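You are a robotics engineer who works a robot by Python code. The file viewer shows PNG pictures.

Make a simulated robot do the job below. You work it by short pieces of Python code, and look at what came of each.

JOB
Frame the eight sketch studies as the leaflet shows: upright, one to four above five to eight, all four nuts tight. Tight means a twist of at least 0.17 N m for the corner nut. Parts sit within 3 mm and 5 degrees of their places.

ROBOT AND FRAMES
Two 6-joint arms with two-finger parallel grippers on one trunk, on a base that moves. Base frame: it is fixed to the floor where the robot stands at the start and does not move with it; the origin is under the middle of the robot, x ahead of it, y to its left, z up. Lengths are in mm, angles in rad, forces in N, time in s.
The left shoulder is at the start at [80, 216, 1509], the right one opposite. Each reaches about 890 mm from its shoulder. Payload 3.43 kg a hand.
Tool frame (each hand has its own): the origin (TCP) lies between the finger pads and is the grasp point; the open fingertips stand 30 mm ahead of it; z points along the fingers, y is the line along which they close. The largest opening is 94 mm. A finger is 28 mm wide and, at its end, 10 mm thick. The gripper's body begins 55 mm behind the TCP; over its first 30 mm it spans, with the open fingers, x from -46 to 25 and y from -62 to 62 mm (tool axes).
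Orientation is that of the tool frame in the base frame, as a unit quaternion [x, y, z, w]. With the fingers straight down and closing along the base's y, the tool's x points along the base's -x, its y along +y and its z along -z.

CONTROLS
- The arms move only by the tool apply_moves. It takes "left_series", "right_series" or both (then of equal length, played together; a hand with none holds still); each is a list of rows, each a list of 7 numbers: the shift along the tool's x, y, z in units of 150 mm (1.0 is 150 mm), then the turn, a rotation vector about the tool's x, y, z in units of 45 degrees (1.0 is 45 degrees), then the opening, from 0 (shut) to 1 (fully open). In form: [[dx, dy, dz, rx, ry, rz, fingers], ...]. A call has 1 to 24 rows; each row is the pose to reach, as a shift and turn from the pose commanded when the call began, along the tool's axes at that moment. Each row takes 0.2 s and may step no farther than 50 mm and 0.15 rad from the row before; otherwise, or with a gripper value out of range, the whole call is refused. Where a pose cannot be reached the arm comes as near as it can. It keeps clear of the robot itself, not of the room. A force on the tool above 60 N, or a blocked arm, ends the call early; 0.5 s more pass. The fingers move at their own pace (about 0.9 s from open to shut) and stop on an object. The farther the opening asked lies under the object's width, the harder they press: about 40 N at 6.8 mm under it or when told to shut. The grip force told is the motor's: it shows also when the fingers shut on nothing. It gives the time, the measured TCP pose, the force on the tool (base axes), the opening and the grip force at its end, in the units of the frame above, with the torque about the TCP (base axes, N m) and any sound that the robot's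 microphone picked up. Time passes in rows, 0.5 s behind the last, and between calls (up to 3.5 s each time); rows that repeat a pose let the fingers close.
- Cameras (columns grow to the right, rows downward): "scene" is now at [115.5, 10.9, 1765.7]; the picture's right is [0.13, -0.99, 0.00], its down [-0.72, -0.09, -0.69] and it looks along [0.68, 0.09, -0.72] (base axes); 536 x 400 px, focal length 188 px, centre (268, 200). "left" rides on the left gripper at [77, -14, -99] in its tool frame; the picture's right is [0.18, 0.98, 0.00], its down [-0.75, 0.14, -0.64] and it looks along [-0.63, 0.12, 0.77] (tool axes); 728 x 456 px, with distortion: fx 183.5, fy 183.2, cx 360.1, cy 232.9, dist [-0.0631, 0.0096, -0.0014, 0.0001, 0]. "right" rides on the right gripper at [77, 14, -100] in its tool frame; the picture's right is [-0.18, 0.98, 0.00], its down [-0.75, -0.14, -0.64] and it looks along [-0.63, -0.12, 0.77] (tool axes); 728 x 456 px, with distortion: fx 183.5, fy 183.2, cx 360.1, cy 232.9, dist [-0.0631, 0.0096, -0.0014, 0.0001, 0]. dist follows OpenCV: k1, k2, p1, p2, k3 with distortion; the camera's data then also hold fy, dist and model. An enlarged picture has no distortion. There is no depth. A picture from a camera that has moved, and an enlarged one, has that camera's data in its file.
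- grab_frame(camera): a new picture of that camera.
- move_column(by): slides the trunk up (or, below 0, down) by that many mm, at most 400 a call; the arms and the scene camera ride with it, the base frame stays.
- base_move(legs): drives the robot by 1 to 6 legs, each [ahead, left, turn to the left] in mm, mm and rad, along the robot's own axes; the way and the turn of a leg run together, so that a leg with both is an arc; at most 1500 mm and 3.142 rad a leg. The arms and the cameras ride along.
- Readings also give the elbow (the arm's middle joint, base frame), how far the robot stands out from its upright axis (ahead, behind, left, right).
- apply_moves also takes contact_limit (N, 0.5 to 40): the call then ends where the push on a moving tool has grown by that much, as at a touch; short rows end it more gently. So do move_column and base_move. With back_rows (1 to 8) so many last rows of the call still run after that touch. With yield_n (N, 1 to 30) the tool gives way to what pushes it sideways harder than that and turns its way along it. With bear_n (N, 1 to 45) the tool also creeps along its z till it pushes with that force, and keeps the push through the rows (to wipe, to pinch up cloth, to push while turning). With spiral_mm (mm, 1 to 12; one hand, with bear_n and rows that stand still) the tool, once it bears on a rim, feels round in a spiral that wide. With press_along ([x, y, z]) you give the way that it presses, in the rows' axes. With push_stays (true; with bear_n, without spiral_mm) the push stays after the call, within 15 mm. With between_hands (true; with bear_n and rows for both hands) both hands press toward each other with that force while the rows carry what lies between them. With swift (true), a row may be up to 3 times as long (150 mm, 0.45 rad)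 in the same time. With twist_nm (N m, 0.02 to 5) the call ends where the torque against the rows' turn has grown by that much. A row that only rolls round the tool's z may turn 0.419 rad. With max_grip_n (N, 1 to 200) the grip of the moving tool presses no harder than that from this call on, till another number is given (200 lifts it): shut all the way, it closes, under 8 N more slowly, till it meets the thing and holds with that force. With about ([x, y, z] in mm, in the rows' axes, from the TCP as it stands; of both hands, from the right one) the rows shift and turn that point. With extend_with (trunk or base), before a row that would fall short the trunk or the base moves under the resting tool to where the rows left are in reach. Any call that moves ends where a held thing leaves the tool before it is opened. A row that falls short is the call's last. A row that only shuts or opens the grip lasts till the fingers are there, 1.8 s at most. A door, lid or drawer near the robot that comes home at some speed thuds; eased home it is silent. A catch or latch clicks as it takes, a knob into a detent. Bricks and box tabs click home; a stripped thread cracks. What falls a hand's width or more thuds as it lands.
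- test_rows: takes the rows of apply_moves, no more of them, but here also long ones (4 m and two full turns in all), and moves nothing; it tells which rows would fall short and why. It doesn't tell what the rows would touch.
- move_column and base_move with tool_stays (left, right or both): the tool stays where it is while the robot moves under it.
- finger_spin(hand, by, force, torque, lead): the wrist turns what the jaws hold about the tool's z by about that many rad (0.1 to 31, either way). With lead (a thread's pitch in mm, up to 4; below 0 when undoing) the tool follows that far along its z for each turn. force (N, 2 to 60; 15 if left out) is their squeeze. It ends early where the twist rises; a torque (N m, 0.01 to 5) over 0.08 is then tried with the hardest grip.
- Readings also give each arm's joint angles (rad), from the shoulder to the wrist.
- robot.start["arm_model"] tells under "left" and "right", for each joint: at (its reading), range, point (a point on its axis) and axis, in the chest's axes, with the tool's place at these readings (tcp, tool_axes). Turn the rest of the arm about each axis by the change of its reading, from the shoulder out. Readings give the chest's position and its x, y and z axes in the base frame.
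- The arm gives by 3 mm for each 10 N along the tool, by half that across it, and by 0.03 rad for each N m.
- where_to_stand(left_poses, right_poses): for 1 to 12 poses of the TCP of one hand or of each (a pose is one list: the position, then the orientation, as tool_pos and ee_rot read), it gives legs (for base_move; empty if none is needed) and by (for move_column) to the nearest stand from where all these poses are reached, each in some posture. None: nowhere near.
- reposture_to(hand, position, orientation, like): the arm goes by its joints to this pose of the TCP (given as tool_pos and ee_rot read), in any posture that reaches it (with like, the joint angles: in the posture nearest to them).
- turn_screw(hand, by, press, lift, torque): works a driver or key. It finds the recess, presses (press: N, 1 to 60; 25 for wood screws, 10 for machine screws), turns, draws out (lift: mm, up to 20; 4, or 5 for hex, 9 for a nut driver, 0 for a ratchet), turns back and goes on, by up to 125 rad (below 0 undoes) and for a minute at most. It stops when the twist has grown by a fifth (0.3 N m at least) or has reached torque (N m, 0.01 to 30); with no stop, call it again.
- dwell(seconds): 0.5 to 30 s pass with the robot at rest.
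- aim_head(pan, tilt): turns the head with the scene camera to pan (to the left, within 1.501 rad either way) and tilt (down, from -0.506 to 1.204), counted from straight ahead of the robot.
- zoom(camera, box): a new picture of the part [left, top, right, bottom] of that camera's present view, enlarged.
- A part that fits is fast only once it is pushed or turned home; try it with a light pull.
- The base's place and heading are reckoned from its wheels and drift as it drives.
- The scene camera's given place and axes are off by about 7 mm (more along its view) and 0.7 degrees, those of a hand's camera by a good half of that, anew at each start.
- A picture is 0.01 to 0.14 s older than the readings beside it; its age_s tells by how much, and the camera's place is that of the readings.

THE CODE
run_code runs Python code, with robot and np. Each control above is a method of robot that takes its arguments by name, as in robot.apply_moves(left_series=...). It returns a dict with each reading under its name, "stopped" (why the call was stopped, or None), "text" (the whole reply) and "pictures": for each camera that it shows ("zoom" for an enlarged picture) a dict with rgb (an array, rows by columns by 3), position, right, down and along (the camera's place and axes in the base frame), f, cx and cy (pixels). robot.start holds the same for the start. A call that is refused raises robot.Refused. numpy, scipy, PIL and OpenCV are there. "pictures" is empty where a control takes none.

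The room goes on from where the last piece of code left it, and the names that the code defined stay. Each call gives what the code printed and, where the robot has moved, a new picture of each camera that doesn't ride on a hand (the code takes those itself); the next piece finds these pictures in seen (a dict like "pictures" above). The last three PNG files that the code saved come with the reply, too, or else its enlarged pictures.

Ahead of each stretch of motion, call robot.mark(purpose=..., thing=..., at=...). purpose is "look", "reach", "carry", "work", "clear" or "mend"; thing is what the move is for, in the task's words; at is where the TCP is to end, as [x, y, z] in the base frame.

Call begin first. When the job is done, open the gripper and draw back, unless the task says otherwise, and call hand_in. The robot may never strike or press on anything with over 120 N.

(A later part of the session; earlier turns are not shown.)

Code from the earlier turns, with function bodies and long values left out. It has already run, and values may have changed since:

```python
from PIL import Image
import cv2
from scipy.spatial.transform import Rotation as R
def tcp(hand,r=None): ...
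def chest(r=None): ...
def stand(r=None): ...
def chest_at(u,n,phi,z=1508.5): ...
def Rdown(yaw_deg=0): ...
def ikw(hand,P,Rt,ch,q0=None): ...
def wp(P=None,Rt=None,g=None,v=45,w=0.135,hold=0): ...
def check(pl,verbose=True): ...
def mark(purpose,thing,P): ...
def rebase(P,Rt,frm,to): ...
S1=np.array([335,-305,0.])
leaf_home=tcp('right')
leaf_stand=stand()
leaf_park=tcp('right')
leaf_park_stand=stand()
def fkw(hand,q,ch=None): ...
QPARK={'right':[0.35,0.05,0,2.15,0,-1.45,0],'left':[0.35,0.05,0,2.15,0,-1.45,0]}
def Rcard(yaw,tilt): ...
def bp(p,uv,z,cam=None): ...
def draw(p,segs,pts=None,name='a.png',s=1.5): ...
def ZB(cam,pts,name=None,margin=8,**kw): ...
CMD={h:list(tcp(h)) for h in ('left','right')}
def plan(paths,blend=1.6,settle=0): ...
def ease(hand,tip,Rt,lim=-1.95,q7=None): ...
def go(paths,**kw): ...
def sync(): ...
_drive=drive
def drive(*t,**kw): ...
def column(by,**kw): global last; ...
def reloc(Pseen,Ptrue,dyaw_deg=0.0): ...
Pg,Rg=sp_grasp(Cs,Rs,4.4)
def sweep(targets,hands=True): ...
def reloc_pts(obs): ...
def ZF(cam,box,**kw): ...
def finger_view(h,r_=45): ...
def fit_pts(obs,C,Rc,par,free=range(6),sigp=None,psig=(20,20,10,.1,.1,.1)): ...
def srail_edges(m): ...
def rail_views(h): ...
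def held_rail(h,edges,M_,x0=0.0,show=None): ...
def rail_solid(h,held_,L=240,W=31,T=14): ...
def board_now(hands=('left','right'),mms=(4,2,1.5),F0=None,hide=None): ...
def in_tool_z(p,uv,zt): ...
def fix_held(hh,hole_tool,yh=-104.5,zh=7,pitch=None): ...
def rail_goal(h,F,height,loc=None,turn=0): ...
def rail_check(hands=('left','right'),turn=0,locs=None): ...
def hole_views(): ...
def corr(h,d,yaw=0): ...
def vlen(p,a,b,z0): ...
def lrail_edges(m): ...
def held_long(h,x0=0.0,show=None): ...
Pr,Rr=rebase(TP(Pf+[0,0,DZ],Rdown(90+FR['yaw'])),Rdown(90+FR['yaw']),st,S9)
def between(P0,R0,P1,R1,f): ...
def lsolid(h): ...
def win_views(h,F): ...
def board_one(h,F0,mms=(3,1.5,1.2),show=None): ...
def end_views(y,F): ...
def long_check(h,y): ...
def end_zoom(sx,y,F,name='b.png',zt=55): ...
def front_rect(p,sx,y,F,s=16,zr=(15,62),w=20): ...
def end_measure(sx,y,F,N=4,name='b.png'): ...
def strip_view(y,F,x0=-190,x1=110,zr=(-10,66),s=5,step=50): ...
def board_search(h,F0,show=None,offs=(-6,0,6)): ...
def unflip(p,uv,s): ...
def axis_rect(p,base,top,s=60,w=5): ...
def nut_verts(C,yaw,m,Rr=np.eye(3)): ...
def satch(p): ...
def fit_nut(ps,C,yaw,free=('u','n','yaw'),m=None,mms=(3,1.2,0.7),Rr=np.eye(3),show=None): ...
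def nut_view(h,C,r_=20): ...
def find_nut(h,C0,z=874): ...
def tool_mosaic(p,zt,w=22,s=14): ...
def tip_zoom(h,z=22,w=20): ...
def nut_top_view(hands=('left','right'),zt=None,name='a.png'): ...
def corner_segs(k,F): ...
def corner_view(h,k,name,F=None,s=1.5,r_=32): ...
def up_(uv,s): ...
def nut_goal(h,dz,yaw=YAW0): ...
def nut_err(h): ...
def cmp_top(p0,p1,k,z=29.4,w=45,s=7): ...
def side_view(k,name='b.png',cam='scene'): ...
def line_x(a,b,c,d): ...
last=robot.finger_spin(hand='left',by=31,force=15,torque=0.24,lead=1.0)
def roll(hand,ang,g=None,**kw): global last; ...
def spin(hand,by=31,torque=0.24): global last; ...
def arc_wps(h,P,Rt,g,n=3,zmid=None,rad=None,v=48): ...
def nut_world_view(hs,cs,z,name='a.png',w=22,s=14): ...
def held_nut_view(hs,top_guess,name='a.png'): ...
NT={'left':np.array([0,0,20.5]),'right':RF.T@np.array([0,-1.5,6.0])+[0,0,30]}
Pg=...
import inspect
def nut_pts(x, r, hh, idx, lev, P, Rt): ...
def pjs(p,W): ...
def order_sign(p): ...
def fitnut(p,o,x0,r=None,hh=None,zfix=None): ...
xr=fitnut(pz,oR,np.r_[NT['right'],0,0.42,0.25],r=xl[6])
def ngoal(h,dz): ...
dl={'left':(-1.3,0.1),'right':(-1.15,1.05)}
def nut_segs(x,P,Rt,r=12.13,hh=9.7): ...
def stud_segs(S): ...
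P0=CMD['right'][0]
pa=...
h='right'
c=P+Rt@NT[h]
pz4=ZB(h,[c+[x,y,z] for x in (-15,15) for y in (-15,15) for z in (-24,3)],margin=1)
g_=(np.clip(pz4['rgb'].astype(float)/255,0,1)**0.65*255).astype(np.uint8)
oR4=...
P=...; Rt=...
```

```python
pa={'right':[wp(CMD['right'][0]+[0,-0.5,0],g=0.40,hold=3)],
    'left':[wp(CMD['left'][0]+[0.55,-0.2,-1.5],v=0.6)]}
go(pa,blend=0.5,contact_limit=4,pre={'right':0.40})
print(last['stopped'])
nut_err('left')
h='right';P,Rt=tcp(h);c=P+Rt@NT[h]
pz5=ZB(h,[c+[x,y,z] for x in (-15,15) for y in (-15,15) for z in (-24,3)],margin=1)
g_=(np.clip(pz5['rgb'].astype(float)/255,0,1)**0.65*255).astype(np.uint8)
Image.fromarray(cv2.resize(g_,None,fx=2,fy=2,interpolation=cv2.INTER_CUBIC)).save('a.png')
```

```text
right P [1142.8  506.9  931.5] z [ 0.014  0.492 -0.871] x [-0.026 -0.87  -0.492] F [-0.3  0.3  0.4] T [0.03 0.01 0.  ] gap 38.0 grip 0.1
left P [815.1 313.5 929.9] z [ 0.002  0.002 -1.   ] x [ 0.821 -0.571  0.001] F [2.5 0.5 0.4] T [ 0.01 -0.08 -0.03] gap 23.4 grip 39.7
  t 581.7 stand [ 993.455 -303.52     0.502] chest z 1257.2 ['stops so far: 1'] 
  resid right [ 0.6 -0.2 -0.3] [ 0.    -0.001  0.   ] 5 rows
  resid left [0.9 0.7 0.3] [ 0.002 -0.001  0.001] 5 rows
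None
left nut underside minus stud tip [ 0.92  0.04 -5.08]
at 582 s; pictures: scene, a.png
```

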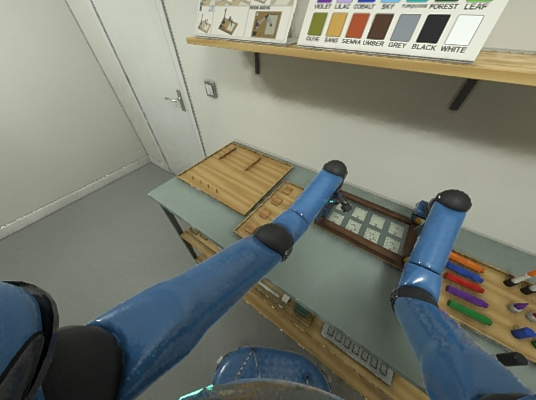

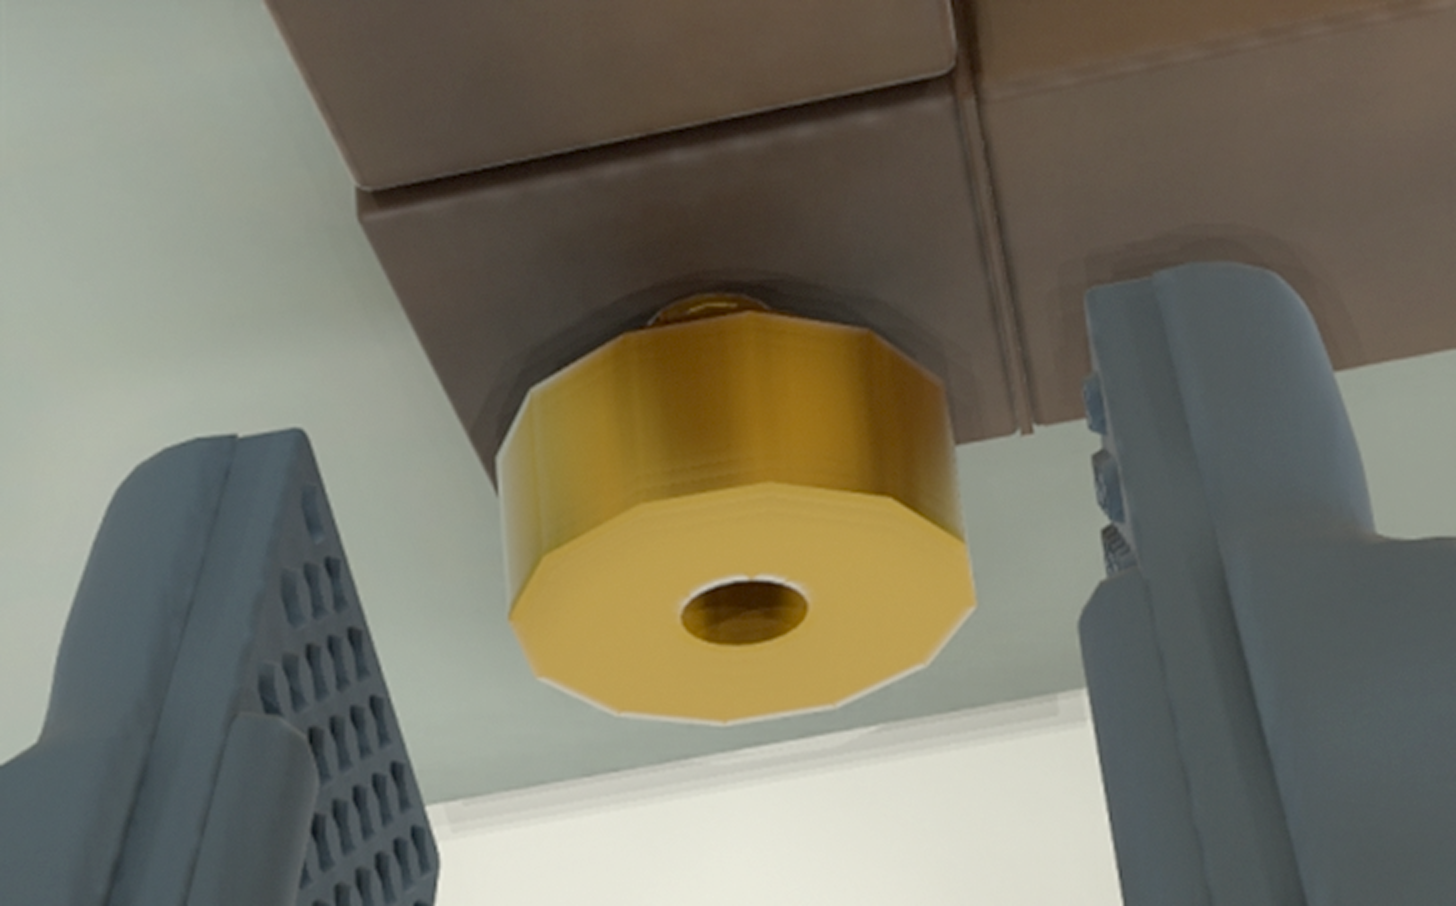

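```python
oR5=[(-3,0,510,616),(-2,0,541,557),(-1,0,641,503),(0,0,772,481),(1,0,892,497),(2,0,965,544),(3,0,975,604),(4,0,928,664),(5,0,836,705),(6,0,724,721),(-5,0,616,713),(-4,0,537,677),(-3,1,497,458),(-2,1,529,391),(-1,1,622,334),(0,1,750,309),(1,1,867,328),(2,1,943,379)]
for r_ in (12.0,12.1,12.2,12.3):
    x5=fitnut(pz5,oR5,xr[:6],r=r_);P,Rt=pz5['tool'];Rn=Rt@R.from_rotvec(x5[3:6]).as_matrix();print('   underside',(P+Rt@x5[:3]+15*Rn[:,2]).round(2),'top',(P+Rt@x5[:3]).round(2),'vertex yaw',np.degrees(np.arctan2(Rn[1,0],Rn[0,0])).round(1))
for z in (889.3,890.26,891.3):
    a,c_,d_=[bp(pz5,up_(q,2),z) for q in ((710,336),(358,219),(1024,430))];print(z,'hole',a.round(2),'corner',c_.round(2),d_.round(2))
for yw in (-2,28,58,88):
  for z in (929,925):
    q,e,pts=ikw('right',[1142.7,520,z],Rdown(yw),chest());print(yw,z,np.round(e,3),np.round(q,2))
print(last['left_joint angles'])
```

```text
top [ 2.21  0.92 24.09] rot [ 3.7 29.9 14.7] r,hh [12.    9.52] rms 0.69 axis world [-0.004 -0.01  -1.   ]
   underside [1142.21  516.87  894.52] top [1142.26  517.02  909.52] vertex yaw -106.6
top [ 1.58  0.81 25.18] rot [ 3.7 29.9 14.7] r,hh [12.   9.6] rms 0.69 axis world [-0.004 -0.01  -1.   ]
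   underside [1142.36  517.95  893.88] top [1142.41  518.1   908.88] vertex yaw -106.6
top [ 0.95  0.69 26.26] rot [ 3.7 29.9 14.7] r,hh [12.    9.68] rms 0.69 axis world [-0.004 -0.01  -1.   ]
   underside [1142.51  519.03  893.25] top [1142.56  519.18  908.25] vertex yaw -106.6
top [ 0.32  0.57 27.35] rot [ 3.7 29.9 14.7] r,hh [12.    9.76] rms 0.69 axis world [-0.004 -0.01  -1.   ]
   underside [1142.66  520.11  892.62] top [1142.71  520.26  907.61] vertex yaw -106.6
889.3 hole [1143.17  521.82  889.3 ] corner [1158.24  506.33  889.3 ] [1127.39  536.83  889.3 ]
890.26 hole [1142.98  520.48  890.26] corner [1157.9   505.15  890.26] [1127.36  535.34  890.26]
891.3 hole [1142.78  519.03  891.3 ] corner [1157.54  503.87  891.3 ] [1127.32  533.73  891.3 ]
-2 929 0.021 [ 0.5   1.04  0.    0.74 -0.   -1.78  0.04]
-2 925 0.026 [ 0.5   1.04  0.    0.73 -0.   -1.77  0.04]
28 929 0.001 [ 0.5   1.04  0.    0.74 -0.   -1.78 -0.49]
28 925 0.001 [ 0.5   1.04  0.    0.73 -0.   -1.77 -0.49]
58 929 0.001 [ 0.5   1.04  0.    0.74 -0.   -1.78 -1.01]
58 925 0.001 [ 0.5   1.04  0.    0.73 -0.   -1.77 -1.01]
88 929 0.003 [ 0.5   1.04  0.    0.74 -0.   -1.78 -1.53]
88 925 0.003 [ 0.5   1.04  0.    0.73 -0.   -1.77 -1.53]
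[-0.574, 1.042, 0.0, 0.737, 0.003, -1.777, 1.038]
at 582 s; pictures: none, as the robot has not moved
```

```python
C=np.array([1142.7,519.8,908.3]);P0,R0=CMD['right'];R1=Rdown(58.4);P1=np.array([1142.7,519.8,929.5])
ws=[]
l0=R0.T@(C-P0);l1=R1.T@(C-P1)
for f in (0.25,0.5,0.75,1.0):
    Rm=between(P0,R0,P1,R1,f)[1];Pm=C-Rm@(l0*(1-f)+l1*f)+[0,0,5*np.sin(np.pi*f)]
    low=min((Pm+Rm@[x,y,30])[2] for x in (-14,14) for y in (-29,29));print(Pm.round(1),round(low,1))
    ws.append(wp(Pm,Rm,v=20,w=0.11))
mark('reach','far right corner nut',P1)
go({'right':ws},blend=1.2,settle=1)
h='right';pz6=ZB(h,[C+[x,y,z] for x in (-15,15) for y in (-15,15) for z in (-24,3)],margin=1)
g_=(np.clip(pz6['rgb'].astype(float)/255,0,1)**0.65*255).astype(np.uint8)
Image.fromarray(cv2.resize(g_,None,fx=2,fy=2,interpolation=cv2.INTER_CUBIC)).save('a.png')
```

```text
[1143.7  510.4  935.3] 900.8
[1144.1  513.9  936.4] 901.9
[1143.7  517.1  934.2] 901.3
[1142.7  519.8  929.5] 899.5
right P [1143.9  520.3  928.8] z [ 0.     0.004 -1.   ] x [ 0.853 -0.522 -0.002] F [ 0.5 -0.2 -0.2] T [ 0.01 -0.02  0.01] gap 38.0 grip 0.0
  t 584.6 stand [ 993.455 -303.52     0.502] chest z 1257.1 ['stops so far: 1'] 
  resid right [ 1.2  0.5 -0.7] [ 0.004 -0.     0.003] 13 rows
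at 585 s; pictures: scene, a.png
```

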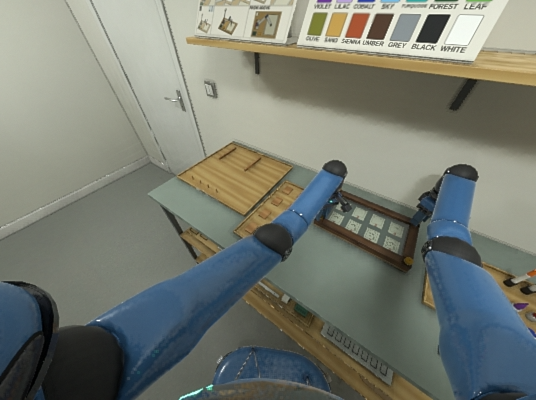

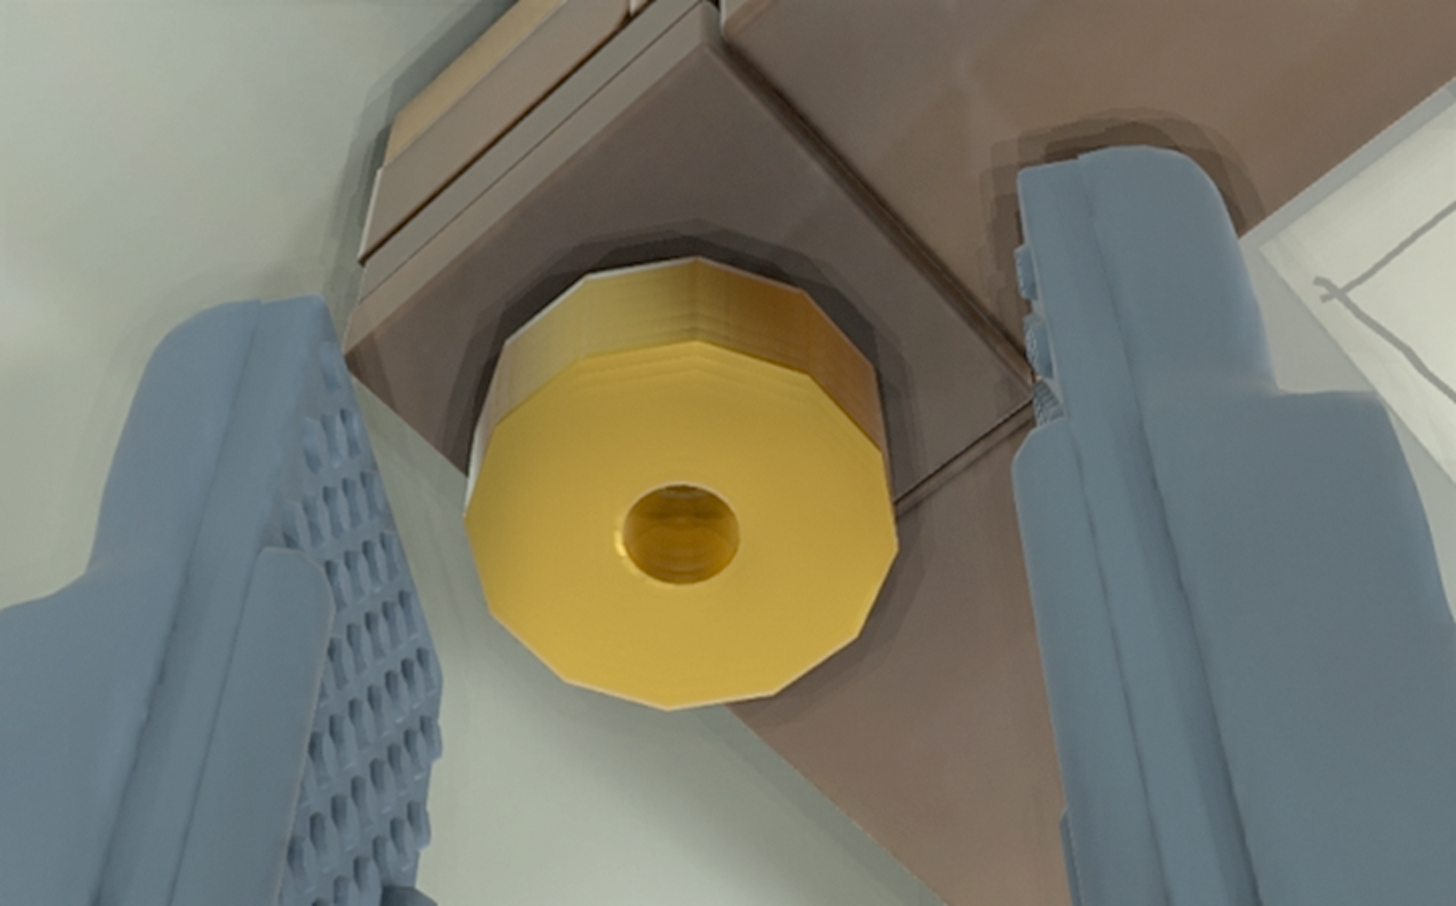

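```python
oR6=[(-3,0,466,520),(-2,0,495,428),(-1,0,578,360),(0,0,697,342),(1,0,809,375),(2,0,881,451),(3,0,898,546),(4,0,858,635),(5,0,774,694),(6,0,667,709),(-5,0,565,682),(-4,0,491,613),(-2,1,505,343),(-1,1,585,277),(0,1,697,257),(1,1,804,292),(2,1,874,368)]
for r_ in (12.0,12.1,12.2,12.3,12.5):
    x6=fitnut(pz6,oR6,np.r_[0,0,20,0,0,0.25],r=r_);P,Rt=pz6['tool'];Rn=Rt@R.from_rotvec(x6[3:6]).as_matrix();print('   top',(P+Rt@x6[:3]).round(2))
for z in (889.3,890.26,891.3):
    a,b,c_=[bp(pz6,up_(q,2),z) for q in ((346,358),(708,46),(1033,392))];print(z,a.round(2),b.round(2),c_.round(2),'centre',((a+c_)/2).round(2),np.linalg.norm(a-b).round(2),np.linalg.norm(c_-b).round(2))
print(pz6['tool'][0],tcp('right')[0],CMD['right'][0])
```

```text
top [ 1.87 -1.   17.08] rot [-0.1  0.7 15.1] r,hh [12.    9.17] rms 0.48 axis world [ 0.007 -0.005 -1.   ]
   top [1145.95  519.83  912.25]
top [ 1.24 -1.13 18.11] rot [-0.1  0.7 15.1] r,hh [12.    9.24] rms 0.48 axis world [ 0.007 -0.005 -1.   ]
   top [1145.48  520.27  911.22]
top [ 0.61 -1.27 19.13] rot [-0.1  0.7 15.1] r,hh [12.    9.32] rms 0.48 axis world [ 0.007 -0.005 -1.   ]
   top [1145.01  520.72  910.2 ]
top [-0.03 -1.4  20.16] rot [-0.1  0.7 15.1] r,hh [12.    9.39] rms 0.48 axis world [ 0.007 -0.005 -1.   ]
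   top [1144.54  521.17  909.17]
top [-1.29 -1.67 22.21] rot [-0.1  0.7 15.1] r,hh [12.    9.55] rms 0.48 axis world [ 0.007 -0.005 -1.   ]
   top [1143.6   522.07  907.13]
889.3 [1158.95  536.53  889.3 ] [1158.5  506.4  889.3] [1128.24  506.45  889.3 ] centre [1143.59  521.49  889.3 ] 30.13 30.26
890.26 [1159.23  536.06  890.26] [1158.79  506.13  890.26] [1128.73  506.18  890.26] centre [1143.98  521.12  890.26] 29.93 30.06
891.3 [1159.54  535.56  891.3 ] [1159.1   505.85  891.3 ] [1129.25  505.89  891.3 ] centre [1144.4   520.72  891.3 ] 29.71 29.85
[1143.839  519.878  929.326] [1143.884  520.307  928.8  ] [1143.114  519.977  929.255]
at 585 s; pictures: none, as the robot has not moved
```

```python
go({'right':[wp(CMD['right'][0]+[0.6,1.7,-0.3],v=1.5)],'left':[wp(CMD['left'][0]+[0.35,0.05,-0.2],v=1.5)]},blend=0.5)
mark('work','near left corner nut: screw it down',CMD['left'][0]+[0,0,-4])
spin('left')
```

```text
right P [1142.1  521.2  929.4] z [ 0.     0.004 -1.   ] x [ 0.852 -0.524 -0.002] F [0.7 0.3 0.9] T [-0.    0.02 -0.02] gap 38.0 grip 0.0
left P [815.1 313.5 929.9] z [ 0.002  0.002 -1.   ] x [ 0.821 -0.571  0.001] F [ 1.  -0.2  4.1] T [-0.01 -0.02  0.03] gap 23.4 grip 40.1
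  t 585.4 stand [ 993.455 -303.52     0.502] chest z 1256.0 ['stops so far: 1'] 
  resid right [-1.6 -0.4  0.4] [ 0.003 -0.    -0.001] 2 rows
  resid left [0.5 0.6 0.5] [ 0.002 -0.001  0.001] 2 rows
['stops so far: 1', 'fingers rolled: 19.373', 'strokes: 7']
left P [813.7 313.2 927.4] z [-0.001 -0.004 -1.   ] x [-0.421  0.907 -0.003] F [ 0.   0.  -0.2] T [-0.01 -0.04 -0.02] gap 36.9 grip 0.1
  t 647.4 stand [ 993.455 -303.52     0.502] chest z 1257.7 ['stops so far: 1', 'fingers rolled: 19.373', 'strokes: 7'] 
went down 2.5 time 62.0 q7 -2.634
at 647 s; pictures: scene
```

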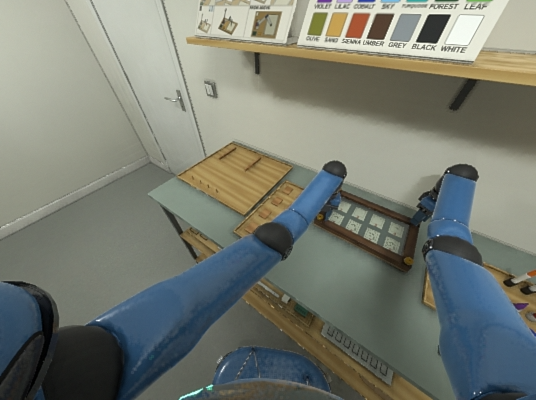

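```python
p=tip_zoom('left');Image.fromarray(p['rgb']).save('a.png')
spin('left')
p=tip_zoom('left');Image.fromarray(p['rgb']).save('b.png')
```

```text
['fingers rolled: 6.353', 'strokes: 6', 'stopped: the twist at the wrist rose to the torque asked for']
left P [813.  314.  925.4] z [ 0.002 -0.004 -1.   ] x [-0.084 -0.996  0.004] F [-0.3  0.3 -0.4] T [-0.04  0.05  0.03] gap 37.6 grip 0.1
  t 701.5 stand [ 993.455 -303.52     0.502] chest z 1257.7 ['stops so far: 1', 'fingers rolled: 6.353', 'strokes: 6', 'stopped: the twist at the wrist rose to the torque asked for'] the twist at the wrist rose to the torque asked for
went down 2.0 time 54.1 q7 -0.012
at 702 s; pictures: scene, a.png, b.png
```

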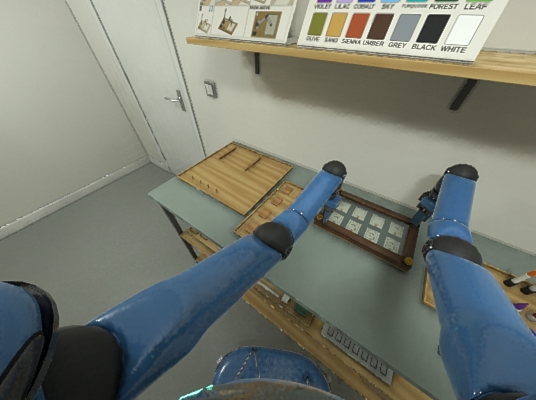

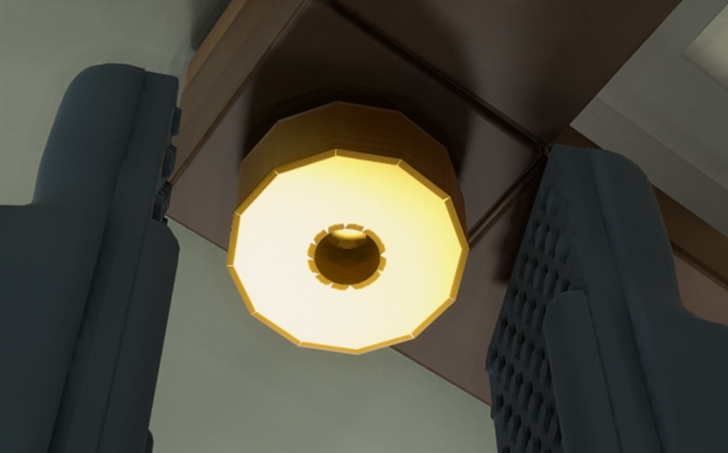

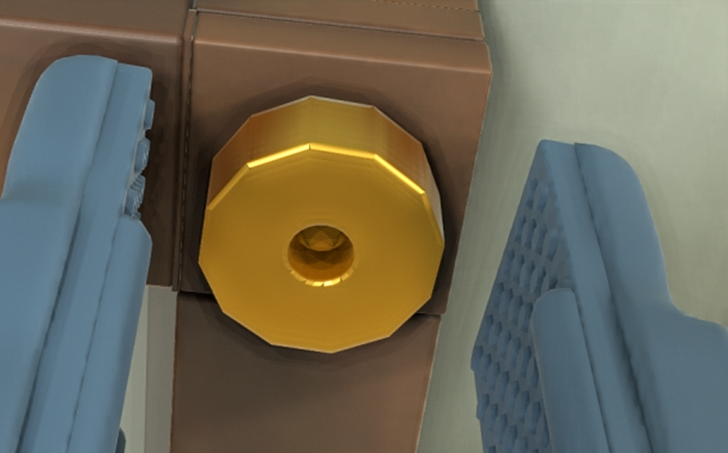

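```python
h='right';pz7=ZB(h,[np.array([1144,521,908.5])+[x,y,z] for x in (-15,15) for y in (-15,15) for z in (-24,3)],margin=1)
P,Rt=pz7['tool']
xg=np.r_[0,0.4,20.8,0,0,np.radians(15)]
draw(pz7,nut_segs(xg,P,Rt,r=12.35)[:12],name='a.png',s=1.5);print(P,tcp(h)[0],CMD[h][0])
```

```text
[1143.413  520.764  929.643] [1143.064  520.527  929.8  ] [1143.064  520.527  929.8  ]
at 702 s; pictures: a.png
```

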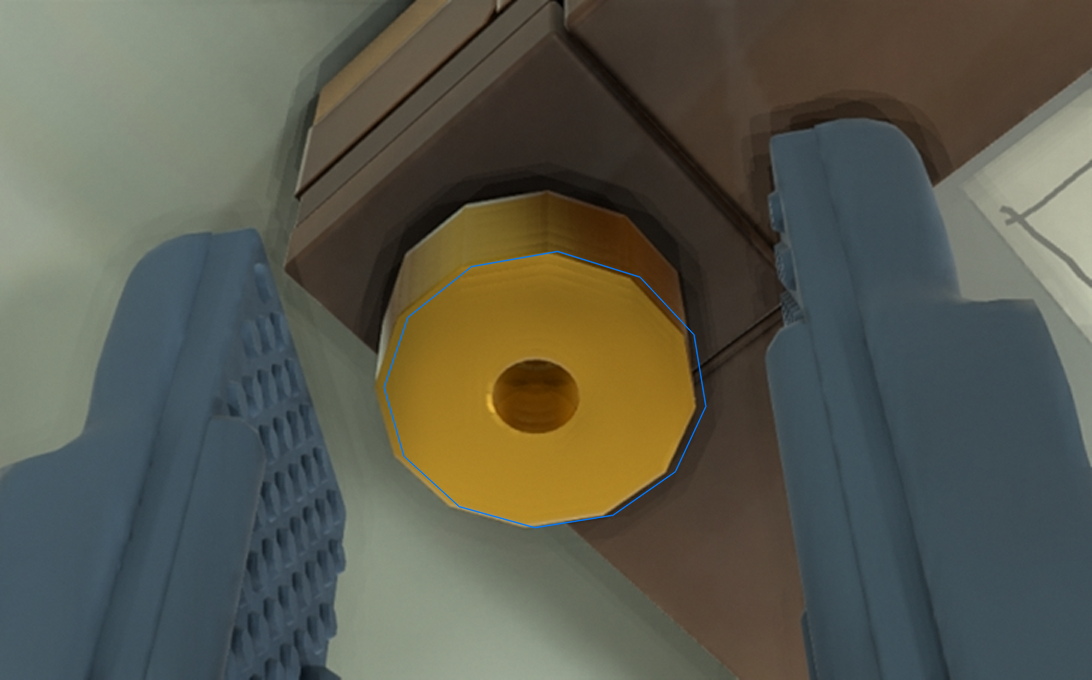

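```python
mark('work','far right corner nut: screw it down',CMD['right'][0]+[0,0,-4])
spin('right')
p=tip_zoom('right');Image.fromarray(p['rgb']).save('a.png')
```

```text
['stops so far: 1', 'fingers rolled: 19.373', 'strokes: 7']
right P [1144.   522.9  926.4] z [-0.01  -0.014 -1.   ] x [-0.47   0.883 -0.007] F [ 0.  -0.2 -0.3] T [-0.    0.01 -0.02] gap 37.7 grip 0.0
  t 765.1 stand [ 993.455 -303.52     0.502] chest z 1257.7 ['stops so far: 1', 'fingers rolled: 19.373', 'strokes: 7'] 
went down 3.4 time 63.6 q7 2.655
at 765 s; pictures: scene, a.png
```

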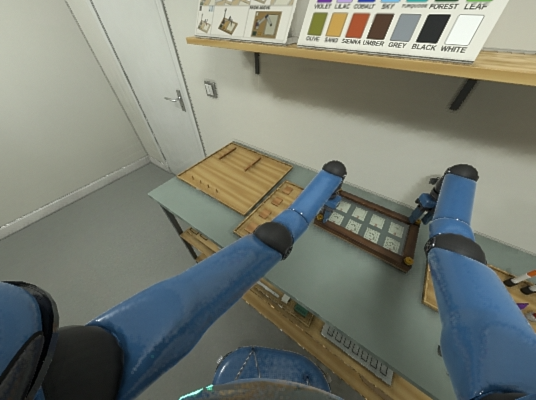

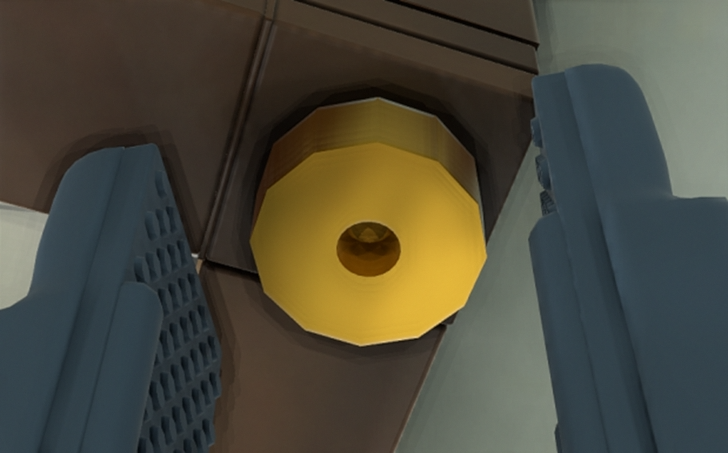

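```python
roll('right',-np.radians(210))
spin('right')
p=tip_zoom('right');Image.fromarray(p['rgb']).save('a.png')
```

```text
right P [1143.7  522.8  927.8] z [-0.01  -0.008 -1.   ] x [ 0.851 -0.526 -0.004] F [ 0.6 -0.2  0.5] T [-0.   -0.01 -0.03] gap 37.7 grip 0.0
  t 768.0 stand [ 993.455 -303.52     0.502] chest z 1257.7 ['stops so far: 1'] 
['fingers rolled: 12.933', 'strokes: 6', 'stopped: the twist at the wrist rose to the torque asked for']
right P [1143.3  521.8  926. ] z [-0.017 -0.004 -1.   ] x [-0.568  0.823  0.006] F [-0.1 -0.1 -0.2] T [ 0.   -0.02  0.03] gap 37.3 grip 0.0
  t 822.3 stand [ 993.455 -303.52     0.502] chest z 1257.7 ['stops so far: 1', 'fingers rolled: 12.933', 'strokes: 6', 'stopped: the twist at the wrist rose to the torque asked for'] the twist at the wrist rose to the torque asked for
went down 1.8 time 54.3 q7 2.536
at 822 s; pictures: scene, a.png
```

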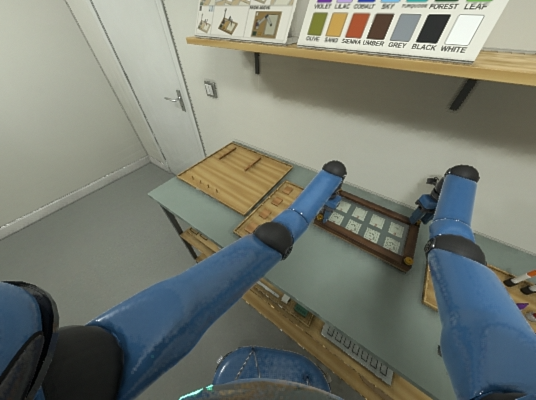

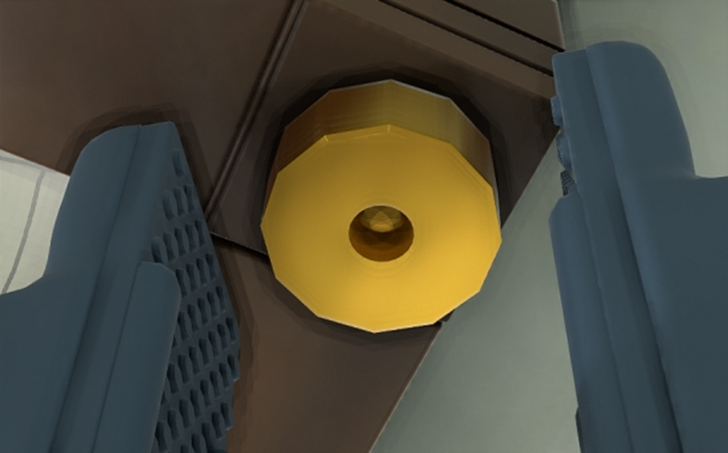

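```python
PS={}
for h,nm in (('right','a.png'),('left','b.png')):
    P,Rt=tcp(h);c=P+[0,0,-21]
    PS[h]=ZB(h,[c+[x,y,z] for x in (-17,17) for y in (-17,17) for z in (-20,2)],margin=1)
    g_=(np.clip(PS[h]['rgb'].astype(float)/255,0,1)**0.6*255).astype(np.uint8)
    Image.fromarray(cv2.resize(g_,None,fx=2,fy=2,interpolation=cv2.INTER_CUBIC)).save(nm)
```

```text
at 822 s; pictures: a.png, b.png
```

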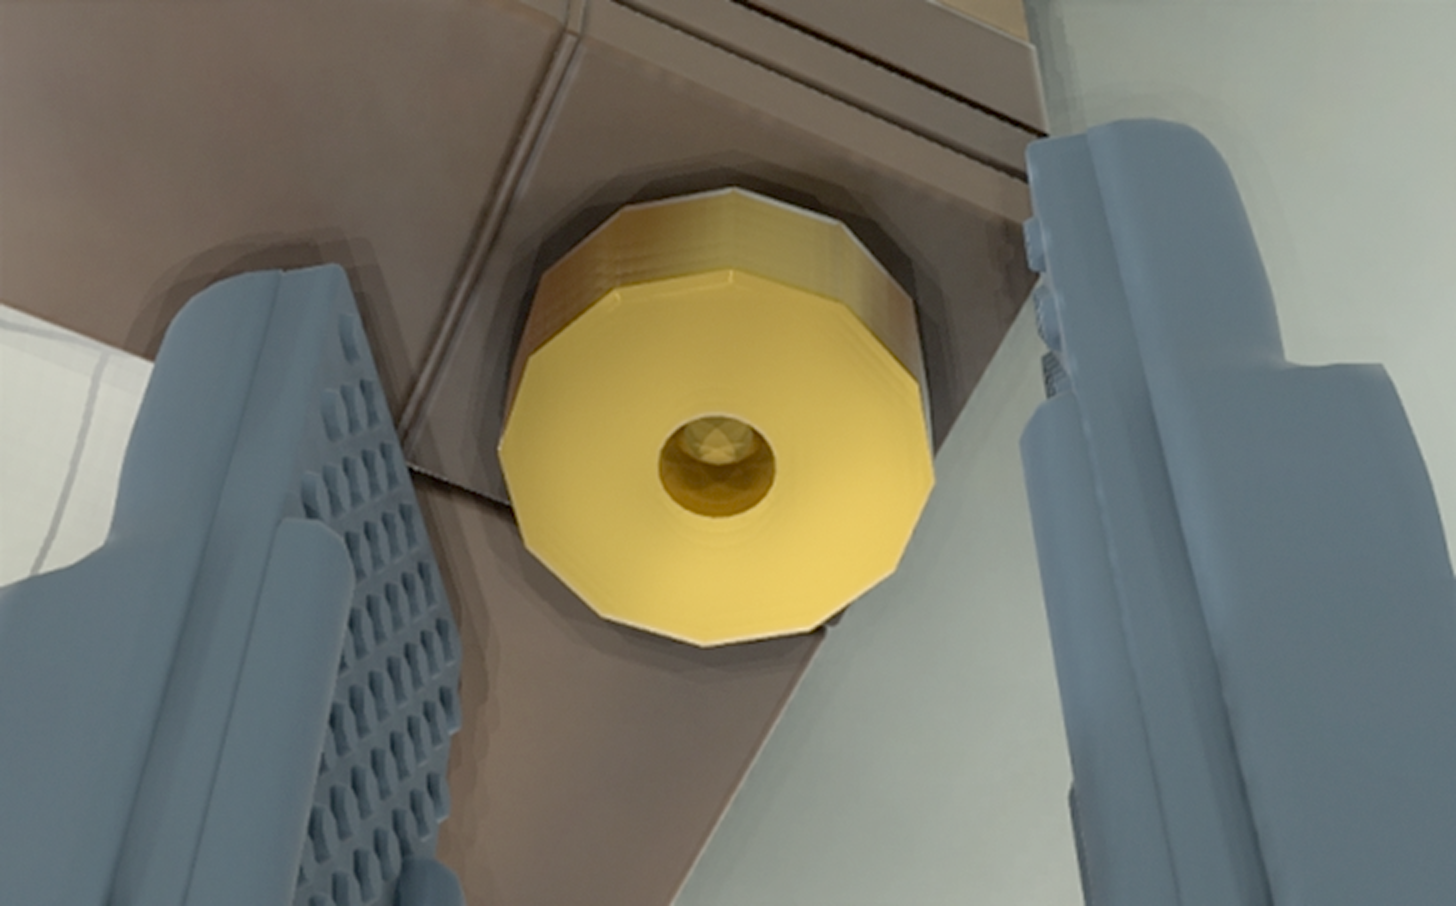

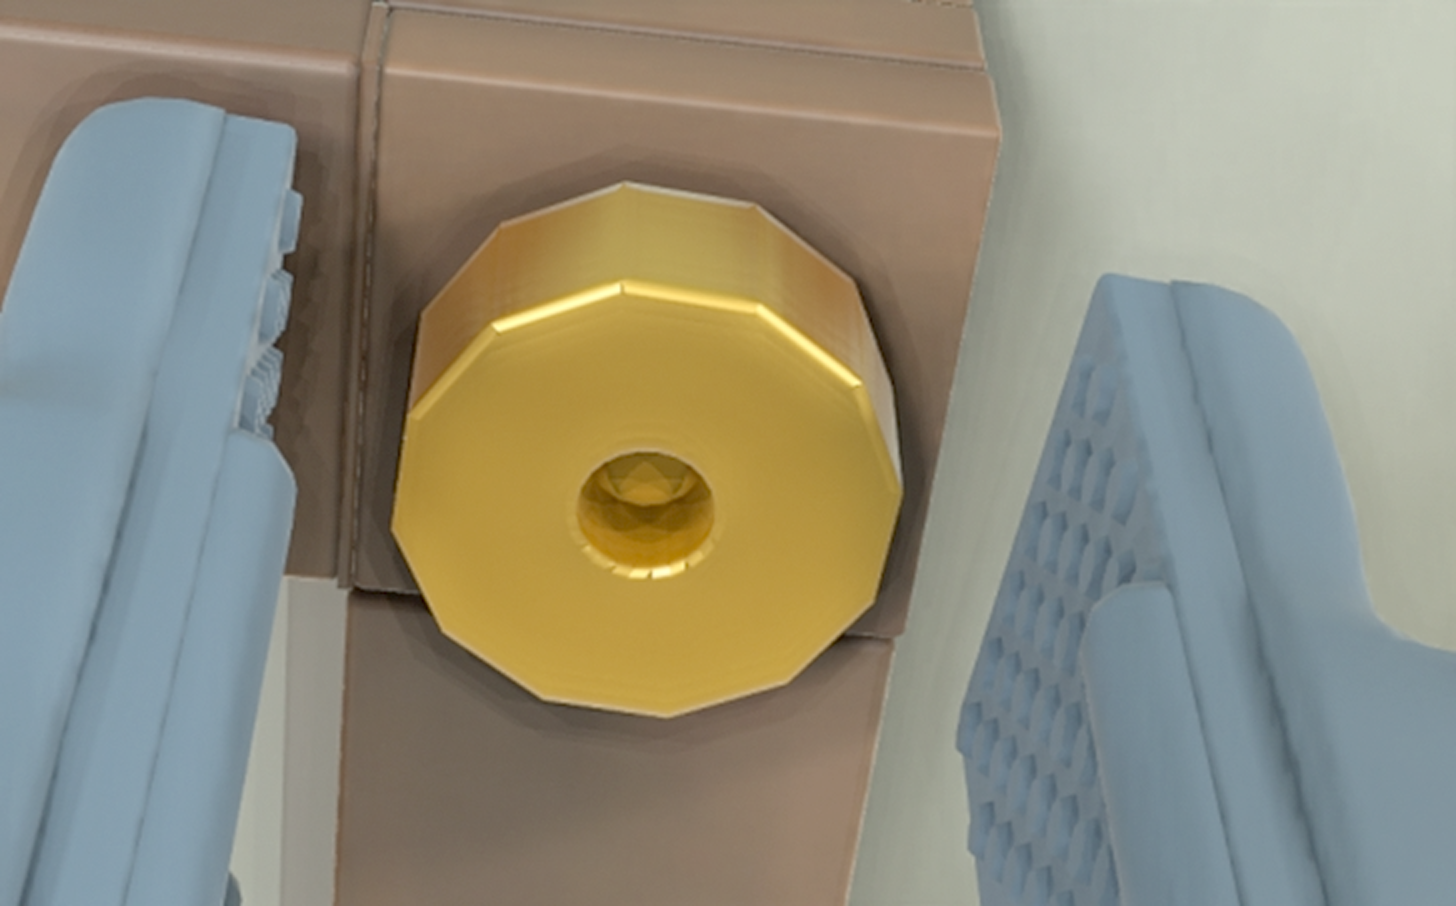

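```python
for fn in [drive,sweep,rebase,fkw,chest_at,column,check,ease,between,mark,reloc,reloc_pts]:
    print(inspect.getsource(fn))
print('leaf_park',leaf_park,leaf_park_stand);print('leaf_home',leaf_home,leaf_stand)
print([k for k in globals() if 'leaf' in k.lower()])
for h in ('left','right'): print(h,last[h+'_joint angles'],fkw(h,QPARK,chest()) if False else '')
```

```text
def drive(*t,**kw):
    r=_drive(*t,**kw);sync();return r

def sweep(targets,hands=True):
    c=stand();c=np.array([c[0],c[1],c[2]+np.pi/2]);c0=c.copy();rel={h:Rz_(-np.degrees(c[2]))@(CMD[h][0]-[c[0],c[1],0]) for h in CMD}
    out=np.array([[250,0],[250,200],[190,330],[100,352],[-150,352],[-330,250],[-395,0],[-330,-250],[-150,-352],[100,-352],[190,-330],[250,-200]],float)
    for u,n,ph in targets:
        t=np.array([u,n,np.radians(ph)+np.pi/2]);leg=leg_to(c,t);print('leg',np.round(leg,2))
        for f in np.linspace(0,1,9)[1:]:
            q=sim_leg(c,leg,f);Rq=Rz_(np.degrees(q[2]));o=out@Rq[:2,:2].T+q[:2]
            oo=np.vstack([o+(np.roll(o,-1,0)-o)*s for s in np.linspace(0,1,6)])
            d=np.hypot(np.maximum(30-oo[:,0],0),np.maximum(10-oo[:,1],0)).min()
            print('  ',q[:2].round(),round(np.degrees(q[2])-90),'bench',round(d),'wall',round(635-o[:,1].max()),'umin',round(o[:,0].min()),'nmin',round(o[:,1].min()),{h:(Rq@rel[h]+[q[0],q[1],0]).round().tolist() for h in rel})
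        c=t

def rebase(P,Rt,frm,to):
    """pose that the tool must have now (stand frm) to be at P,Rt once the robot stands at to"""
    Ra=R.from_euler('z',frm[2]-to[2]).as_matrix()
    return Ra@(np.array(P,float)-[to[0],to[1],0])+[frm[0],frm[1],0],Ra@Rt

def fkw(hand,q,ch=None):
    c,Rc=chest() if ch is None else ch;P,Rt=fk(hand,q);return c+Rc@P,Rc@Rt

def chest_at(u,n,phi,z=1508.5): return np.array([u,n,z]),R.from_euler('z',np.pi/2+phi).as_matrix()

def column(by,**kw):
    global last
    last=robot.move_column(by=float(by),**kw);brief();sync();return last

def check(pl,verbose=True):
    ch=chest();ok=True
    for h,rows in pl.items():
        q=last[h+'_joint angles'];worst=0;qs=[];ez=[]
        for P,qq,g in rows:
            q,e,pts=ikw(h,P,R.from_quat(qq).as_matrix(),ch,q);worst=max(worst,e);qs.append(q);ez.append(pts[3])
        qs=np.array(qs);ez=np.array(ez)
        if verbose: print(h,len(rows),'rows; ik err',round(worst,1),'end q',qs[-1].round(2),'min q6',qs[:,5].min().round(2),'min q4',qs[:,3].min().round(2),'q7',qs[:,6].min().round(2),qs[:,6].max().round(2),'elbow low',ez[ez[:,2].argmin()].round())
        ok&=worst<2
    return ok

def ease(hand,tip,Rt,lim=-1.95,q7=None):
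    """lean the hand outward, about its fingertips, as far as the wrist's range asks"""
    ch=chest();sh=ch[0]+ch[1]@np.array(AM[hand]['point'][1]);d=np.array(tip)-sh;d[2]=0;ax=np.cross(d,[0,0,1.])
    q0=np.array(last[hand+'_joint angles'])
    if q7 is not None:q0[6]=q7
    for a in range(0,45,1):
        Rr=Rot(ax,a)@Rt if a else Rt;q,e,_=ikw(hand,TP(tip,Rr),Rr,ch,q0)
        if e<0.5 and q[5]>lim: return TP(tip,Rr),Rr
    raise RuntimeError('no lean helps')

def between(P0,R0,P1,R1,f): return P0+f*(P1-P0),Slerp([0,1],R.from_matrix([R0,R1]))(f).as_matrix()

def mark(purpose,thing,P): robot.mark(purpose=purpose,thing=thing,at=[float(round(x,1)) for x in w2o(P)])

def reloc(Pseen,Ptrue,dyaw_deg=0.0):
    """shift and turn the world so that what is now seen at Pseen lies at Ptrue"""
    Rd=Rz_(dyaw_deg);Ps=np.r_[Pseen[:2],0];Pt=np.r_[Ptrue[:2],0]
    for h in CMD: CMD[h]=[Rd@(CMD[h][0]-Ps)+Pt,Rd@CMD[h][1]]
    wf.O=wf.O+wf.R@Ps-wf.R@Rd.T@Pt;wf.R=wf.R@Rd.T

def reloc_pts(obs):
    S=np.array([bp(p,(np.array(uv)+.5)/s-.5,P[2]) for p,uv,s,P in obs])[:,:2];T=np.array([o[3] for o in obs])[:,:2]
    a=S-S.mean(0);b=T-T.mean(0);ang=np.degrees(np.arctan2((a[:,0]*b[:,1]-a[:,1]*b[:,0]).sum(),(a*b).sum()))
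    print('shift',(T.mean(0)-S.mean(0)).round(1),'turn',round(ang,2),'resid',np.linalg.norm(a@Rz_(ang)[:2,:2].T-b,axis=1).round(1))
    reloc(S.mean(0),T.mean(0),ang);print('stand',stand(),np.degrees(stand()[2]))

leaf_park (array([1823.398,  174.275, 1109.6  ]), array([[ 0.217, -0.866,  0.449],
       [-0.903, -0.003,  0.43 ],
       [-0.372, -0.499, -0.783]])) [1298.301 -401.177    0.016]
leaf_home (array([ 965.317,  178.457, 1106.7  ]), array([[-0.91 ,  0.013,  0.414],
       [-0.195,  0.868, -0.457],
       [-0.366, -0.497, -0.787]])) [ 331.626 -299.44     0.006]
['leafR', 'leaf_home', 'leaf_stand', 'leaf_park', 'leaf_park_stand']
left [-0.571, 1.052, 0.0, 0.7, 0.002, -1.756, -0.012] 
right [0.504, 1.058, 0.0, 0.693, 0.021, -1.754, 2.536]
at 822 s; pictures: none, as the robot has not moved
```

```python
sync()
print('park L',[x.round(2) for x in fkw('left',QPARK)])
S1=np.array([1298.3,-401.2,0.016])
Pg,Rg=leaf_park
Ppre=Pg-100*Rg[:,2]+[0,0,60]
Pr,Rr=rebase(Ppre-[0,0,252],Rg,stand(),S1);print('right pre now',Pr.round(),Rr.round(2))
q,e,pts=ikw('right',Pr,Rr,chest(),[0,0.5,0,1.5,0,-1.5,0]);print(q.round(2),e);print(pts.round())
print('after rise',(pts+[0,0,252]).round())
q,e,pts=ikw('right',Pg,Rg,chest_at(*S1),[0,0.5,0,1.5,0,-1.5,0]);print('grip',q.round(2),e)
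q,e,pts=ikw('left',*fkw('left',QPARK),chest(),QPARK);print(pts.round())
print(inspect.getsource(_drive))
```

```text
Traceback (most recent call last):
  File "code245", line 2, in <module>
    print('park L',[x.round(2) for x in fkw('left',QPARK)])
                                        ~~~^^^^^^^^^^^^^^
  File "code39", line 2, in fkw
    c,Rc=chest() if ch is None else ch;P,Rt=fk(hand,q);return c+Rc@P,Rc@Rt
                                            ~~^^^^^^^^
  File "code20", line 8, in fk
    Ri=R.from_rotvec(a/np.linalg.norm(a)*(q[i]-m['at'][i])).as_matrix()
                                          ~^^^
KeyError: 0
at 822 s; pictures: none, as the robot has not moved
```

```python
print(QPARK)
QL=QPARK['left'] if isinstance(QPARK,dict) else QPARK
print('park L',[x.round(2) for x in fkw('left',QL)])
S1=np.array([1298.3,-401.2,0.016])
Pg,Rg=leaf_park
Ppre=Pg-100*Rg[:,2]+[0,0,60]
Pr,Rr=rebase(Ppre-[0,0,252],Rg,stand(),S1);print('right pre now',Pr.round(),Rr.round(2))
q,e,pts=ikw('right',Pr,Rr,chest(),[0,0.5,0,1.5,0,-1.5,0]);print(q.round(2),e);print(pts.round())
print('after rise',(pts+[0,0,252]).round())
q,e,pts=ikw('right',Pg,Rg,chest_at(*S1),[0,0.5,0,1.5,0,-1.5,0]);print('grip',q.round(2),e)
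q,e,pts=ikw('left',*fkw('left',QL),chest(),QL);print(pts.round())
```

```text
{'right': [0.35, 0.05, 0, 2.15, 0, -1.45, 0], 'left': [0.35, 0.05, 0, 2.15, 0, -1.45, 0]}
park L [array([410.69, -23.57, 904.81]), array([[ 0.55, -0.66, -0.51],
       [-0.48, -0.75,  0.45],
       [-0.68,  0.  , -0.73]])]
right pre now [1170.  391.  996.] [[ 0.61 -0.76  0.2 ]
 [-0.7  -0.41  0.59]
 [-0.37 -0.5  -0.78]]
[ 0.46  0.38  0.    2.07 -0.23 -1.8  -0.7 ] 8.625529489148519e-05
[[1145. -130. 1360.]
 [1145. -130. 1258.]
 [1143.  -89. 1157.]
 [1138.   39.  935.]
 [1135.  133.  990.]
 [1129.  270. 1156.]
 [1143.  312. 1102.]]
after rise [[1145. -130. 1612.]
 [1145. -130. 1510.]
 [1143.  -89. 1409.]
 [1138.   39. 1187.]
 [1135.  133. 1242.]
 [1129.  270. 1408.]
 [1143.  312. 1354.]]
grip [ 0.51  0.33  0.    1.65 -0.2  -1.33 -0.64] 0.006344248779971525
[[ 766. -336. 1360.]
 [ 766. -336. 1258.]
 [ 762. -333. 1149.]
 [ 725. -300.  898.]
 [ 647. -231.  928.]
 [ 516. -116. 1055.]
 [ 480.  -84. 1004.]]
at 822 s; pictures: none, as the robot has not moved
```

```python
PL,RL=fkw('left',QL);PL=PL+[0,0,60]
P0,R0=CMD['left'];Q0,S0=CMD['right']
wl=[wp(P0+[0,0,45],R0,v=22),wp(np.array([690,200,1010.]),between(P0,R0,PL,RL,0.45)[1]),wp(PL,RL,g=0.4)]
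wr=[wp(Q0+[0,0,45],between(Q0,S0,Pr,Rr,0.0)[1],v=22),wp(np.array([1152,478,1005.]),Rcard(-60,8) ,w=0.145),wp(Pr,Rr,g=0.45,w=0.145)]
pl=plan({'left':wl,'right':wr},1.6,0);print(len(pl['right']));check(pl)
for P,q,g in pl['right'][::2]:
    Rt=R.from_quat(q).as_matrix();print(P.round(),'cam',(P+Rt@[77,14,-100]).round(),'low',min((P+Rt@[x,y,30])[2] for x in (-14,14) for y in (-31,31)).round())
```

```text
26
left 26 rows; ik err 31.1 end q [ 0.35  0.15  0.    2.25  0.   -1.65 -0.  ] min q6 -2.01 min q4 0.71 q7 -0.01 0.11 elbow low [ 697. -276.  905.]
right 26 rows; ik err 22.8 end q [ 0.46  0.38  0.    2.07 -0.23 -1.8  -0.7 ] min q6 -2.01 min q4 0.71 q7 -0.7 2.54 elbow low [1138.   39.  935.]
[1143.  522.  933.] cam [1113.  594. 1033.] low 902.0
[1143.  521.  968.] cam [1110.  591. 1068.] low 938.0
[1145.  513.  978.] cam [1091.  572. 1077.] low 948.0
[1147.  505.  984.] cam [1076.  546. 1081.] low 953.0
[1148.  496.  991.] cam [1065.  516. 1085.] low 959.0
[1150.  488.  997.] cam [1062.  483. 1089.] low 966.0
[1152.  479. 1004.] cam [1065.  450. 1092.] low 972.0
[1154.  466. 1004.] cam [1071.  412. 1083.] low 970.0
[1157.  451. 1002.] cam [1083.  375. 1071.] low 966.0
[1160.  437. 1001.] cam [1102.  341. 1060.] low 962.0
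[1163.  422.  999.] cam [1126.  312. 1051.] low 958.0
[1166.  407.  998.] cam [1154.  290. 1043.] low 955.0
[1169.  394.  996.] cam [1182.  275. 1039.] low 952.0
at 822 s; pictures: none, as the robot has not moved
```

```python
wl=[wp(P0+[0,0,40],R0,v=22)];wr=[wp(Q0+[0,0,40],S0,v=22)]
for tip,yw in (((800,285,960),-3),((700,170,985),8),((540,50,965),25)):
    wl.append(wp(*ease('left',np.array(tip,float),Rdown(yw),lim=-1.9)))
wl.append(wp(PL,RL,g=0.4))
for tip,yw,q7 in (((1146,505,955),-112,2.0),((1154,475,968),-60,1.1),((1165,440,972),-8,0.2)):
    wr.append(wp(*ease('right',np.array(tip,float),Rdown(yw),lim=-1.9,q7=q7),w=0.145))
wr.append(wp(Pr,Rr,g=0.45,w=0.145))
pl=plan({'left':wl,'right':wr},1.6,0);print(len(pl['right']));check(pl)
for h in pl:
  for P,q,g in pl[h][::2]:
    Rt=R.from_quat(q).as_matrix();print(h,P.round(),'cam',(P+Rt@[77,14,-100]).round(),'low',min((P+Rt@[x,y,30])[2] for x in (-14,14) for y in (-31,31)).round(),Rt[:,2].round(2))
```

```text
27
left 27 rows; ik err 0.0 end q [ 0.35  0.15  0.    2.25  0.   -1.65 -0.  ] min q6 -1.93 min q4 0.71 q7 -0.08 0.01 elbow low [ 707. -272.  904.]
right 27 rows; ik err 0.0 end q [ 0.46  0.38  0.    2.07 -0.23 -1.8  -0.7 ] min q6 -1.91 min q4 0.71 q7 -0.7 2.54 elbow low [1138.   39.  935.]
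left [813. 314. 932.] cam [ 792.  239. 1032.] low 902.0 [ 0. -0. -1.]
left [812. 311. 965.] cam [ 791.  232. 1063.] low 935.0 [ 0.    0.03 -1.  ]
left [806. 294. 977.] cam [ 786.  202. 1062.] low 945.0 [ 0.01  0.17 -0.98]
left [799. 276. 987.] cam [ 779.  172. 1057.] low 954.0 [ 0.02  0.32 -0.95]
left [774. 242. 994.] cam [ 760.  131. 1053.] low 961.0 [-0.    0.42 -0.91]
left [ 744.  205. 1000.] cam [ 737.   88. 1049.] low 967.0 [-0.03  0.49 -0.87]
left [ 714.  167. 1006.] cam [ 714.   46. 1044.] low 974.0 [-0.06  0.57 -0.82]
left [ 674.  130. 1005.] cam [ 684.    8. 1039.] low 973.0 [-0.12  0.59 -0.8 ]
left [627.  94. 999.] cam [ 650.  -26. 1032.] low 966.0 [-0.19  0.57 -0.8 ]
left [580.  58. 993.] cam [ 615.  -60. 1026.] low 959.0 [-0.27  0.55 -0.79]
left [533.  27. 986.] cam [ 581.  -86. 1017.] low 952.0 [-0.34  0.53 -0.78]
left [486.   8. 978.] cam [ 549.  -99. 1004.] low 945.0 [-0.41  0.5  -0.76]
left [438. -12. 970.] cam [ 515. -111.  992.] low 937.0 [-0.47  0.47 -0.74]
left [411. -24. 965.] cam [ 495. -116.  985.] low 933.0 [-0.51  0.45 -0.73]
right [1143.  522.  933.] cam [1113.  594. 1033.] low 902.0 [-0.02 -0.   -1.  ]
right [1143.  520.  965.] cam [1109.  587. 1067.] low 935.0 [-0.01  0.02 -1.  ]
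right [1145.  509.  975.] cam [1092.  555. 1081.] low 941.0 [ 0.01  0.13 -0.99]
right [1146.  499.  983.] cam [1080.  517. 1090.] low 945.0 [ 0.01  0.24 -0.97]
right [1148.  488.  987.] cam [1072.  482. 1089.] low 949.0 [ 0.02  0.3  -0.95]
right [1150.  478.  991.] cam [1070.  447. 1084.] low 951.0 [ 0.02  0.34 -0.94]
right [1153.  467.  994.] cam [1075.  412. 1078.] low 953.0 [ 0.01  0.39 -0.92]
right [1156.  456.  996.] cam [1086.  379. 1069.] low 955.0 [ 0.02  0.42 -0.91]
right [1159.  444.  997.] cam [1102.  350. 1060.] low 957.0 [ 0.02  0.45 -0.89]
right [1162.  433.  997.] cam [1123.  325. 1051.] low 961.0 [ 0.02  0.48 -0.88]
right [1165.  421.  998.] cam [1144.  305. 1045.] low 964.0 [ 0.04  0.5  -0.86]
right [1167.  410.  997.] cam [1160.  290. 1040.] low 958.0 [ 0.11  0.53 -0.84]
right [1169.  398.  996.] cam [1177.  279. 1038.] low 954.0 [ 0.17  0.56 -0.81]
right [1170.  391.  996.] cam [1187.  273. 1039.] low 952.0 [ 0.2   0.59 -0.78]
at 822 s; pictures: none, as the robot has not moved
```

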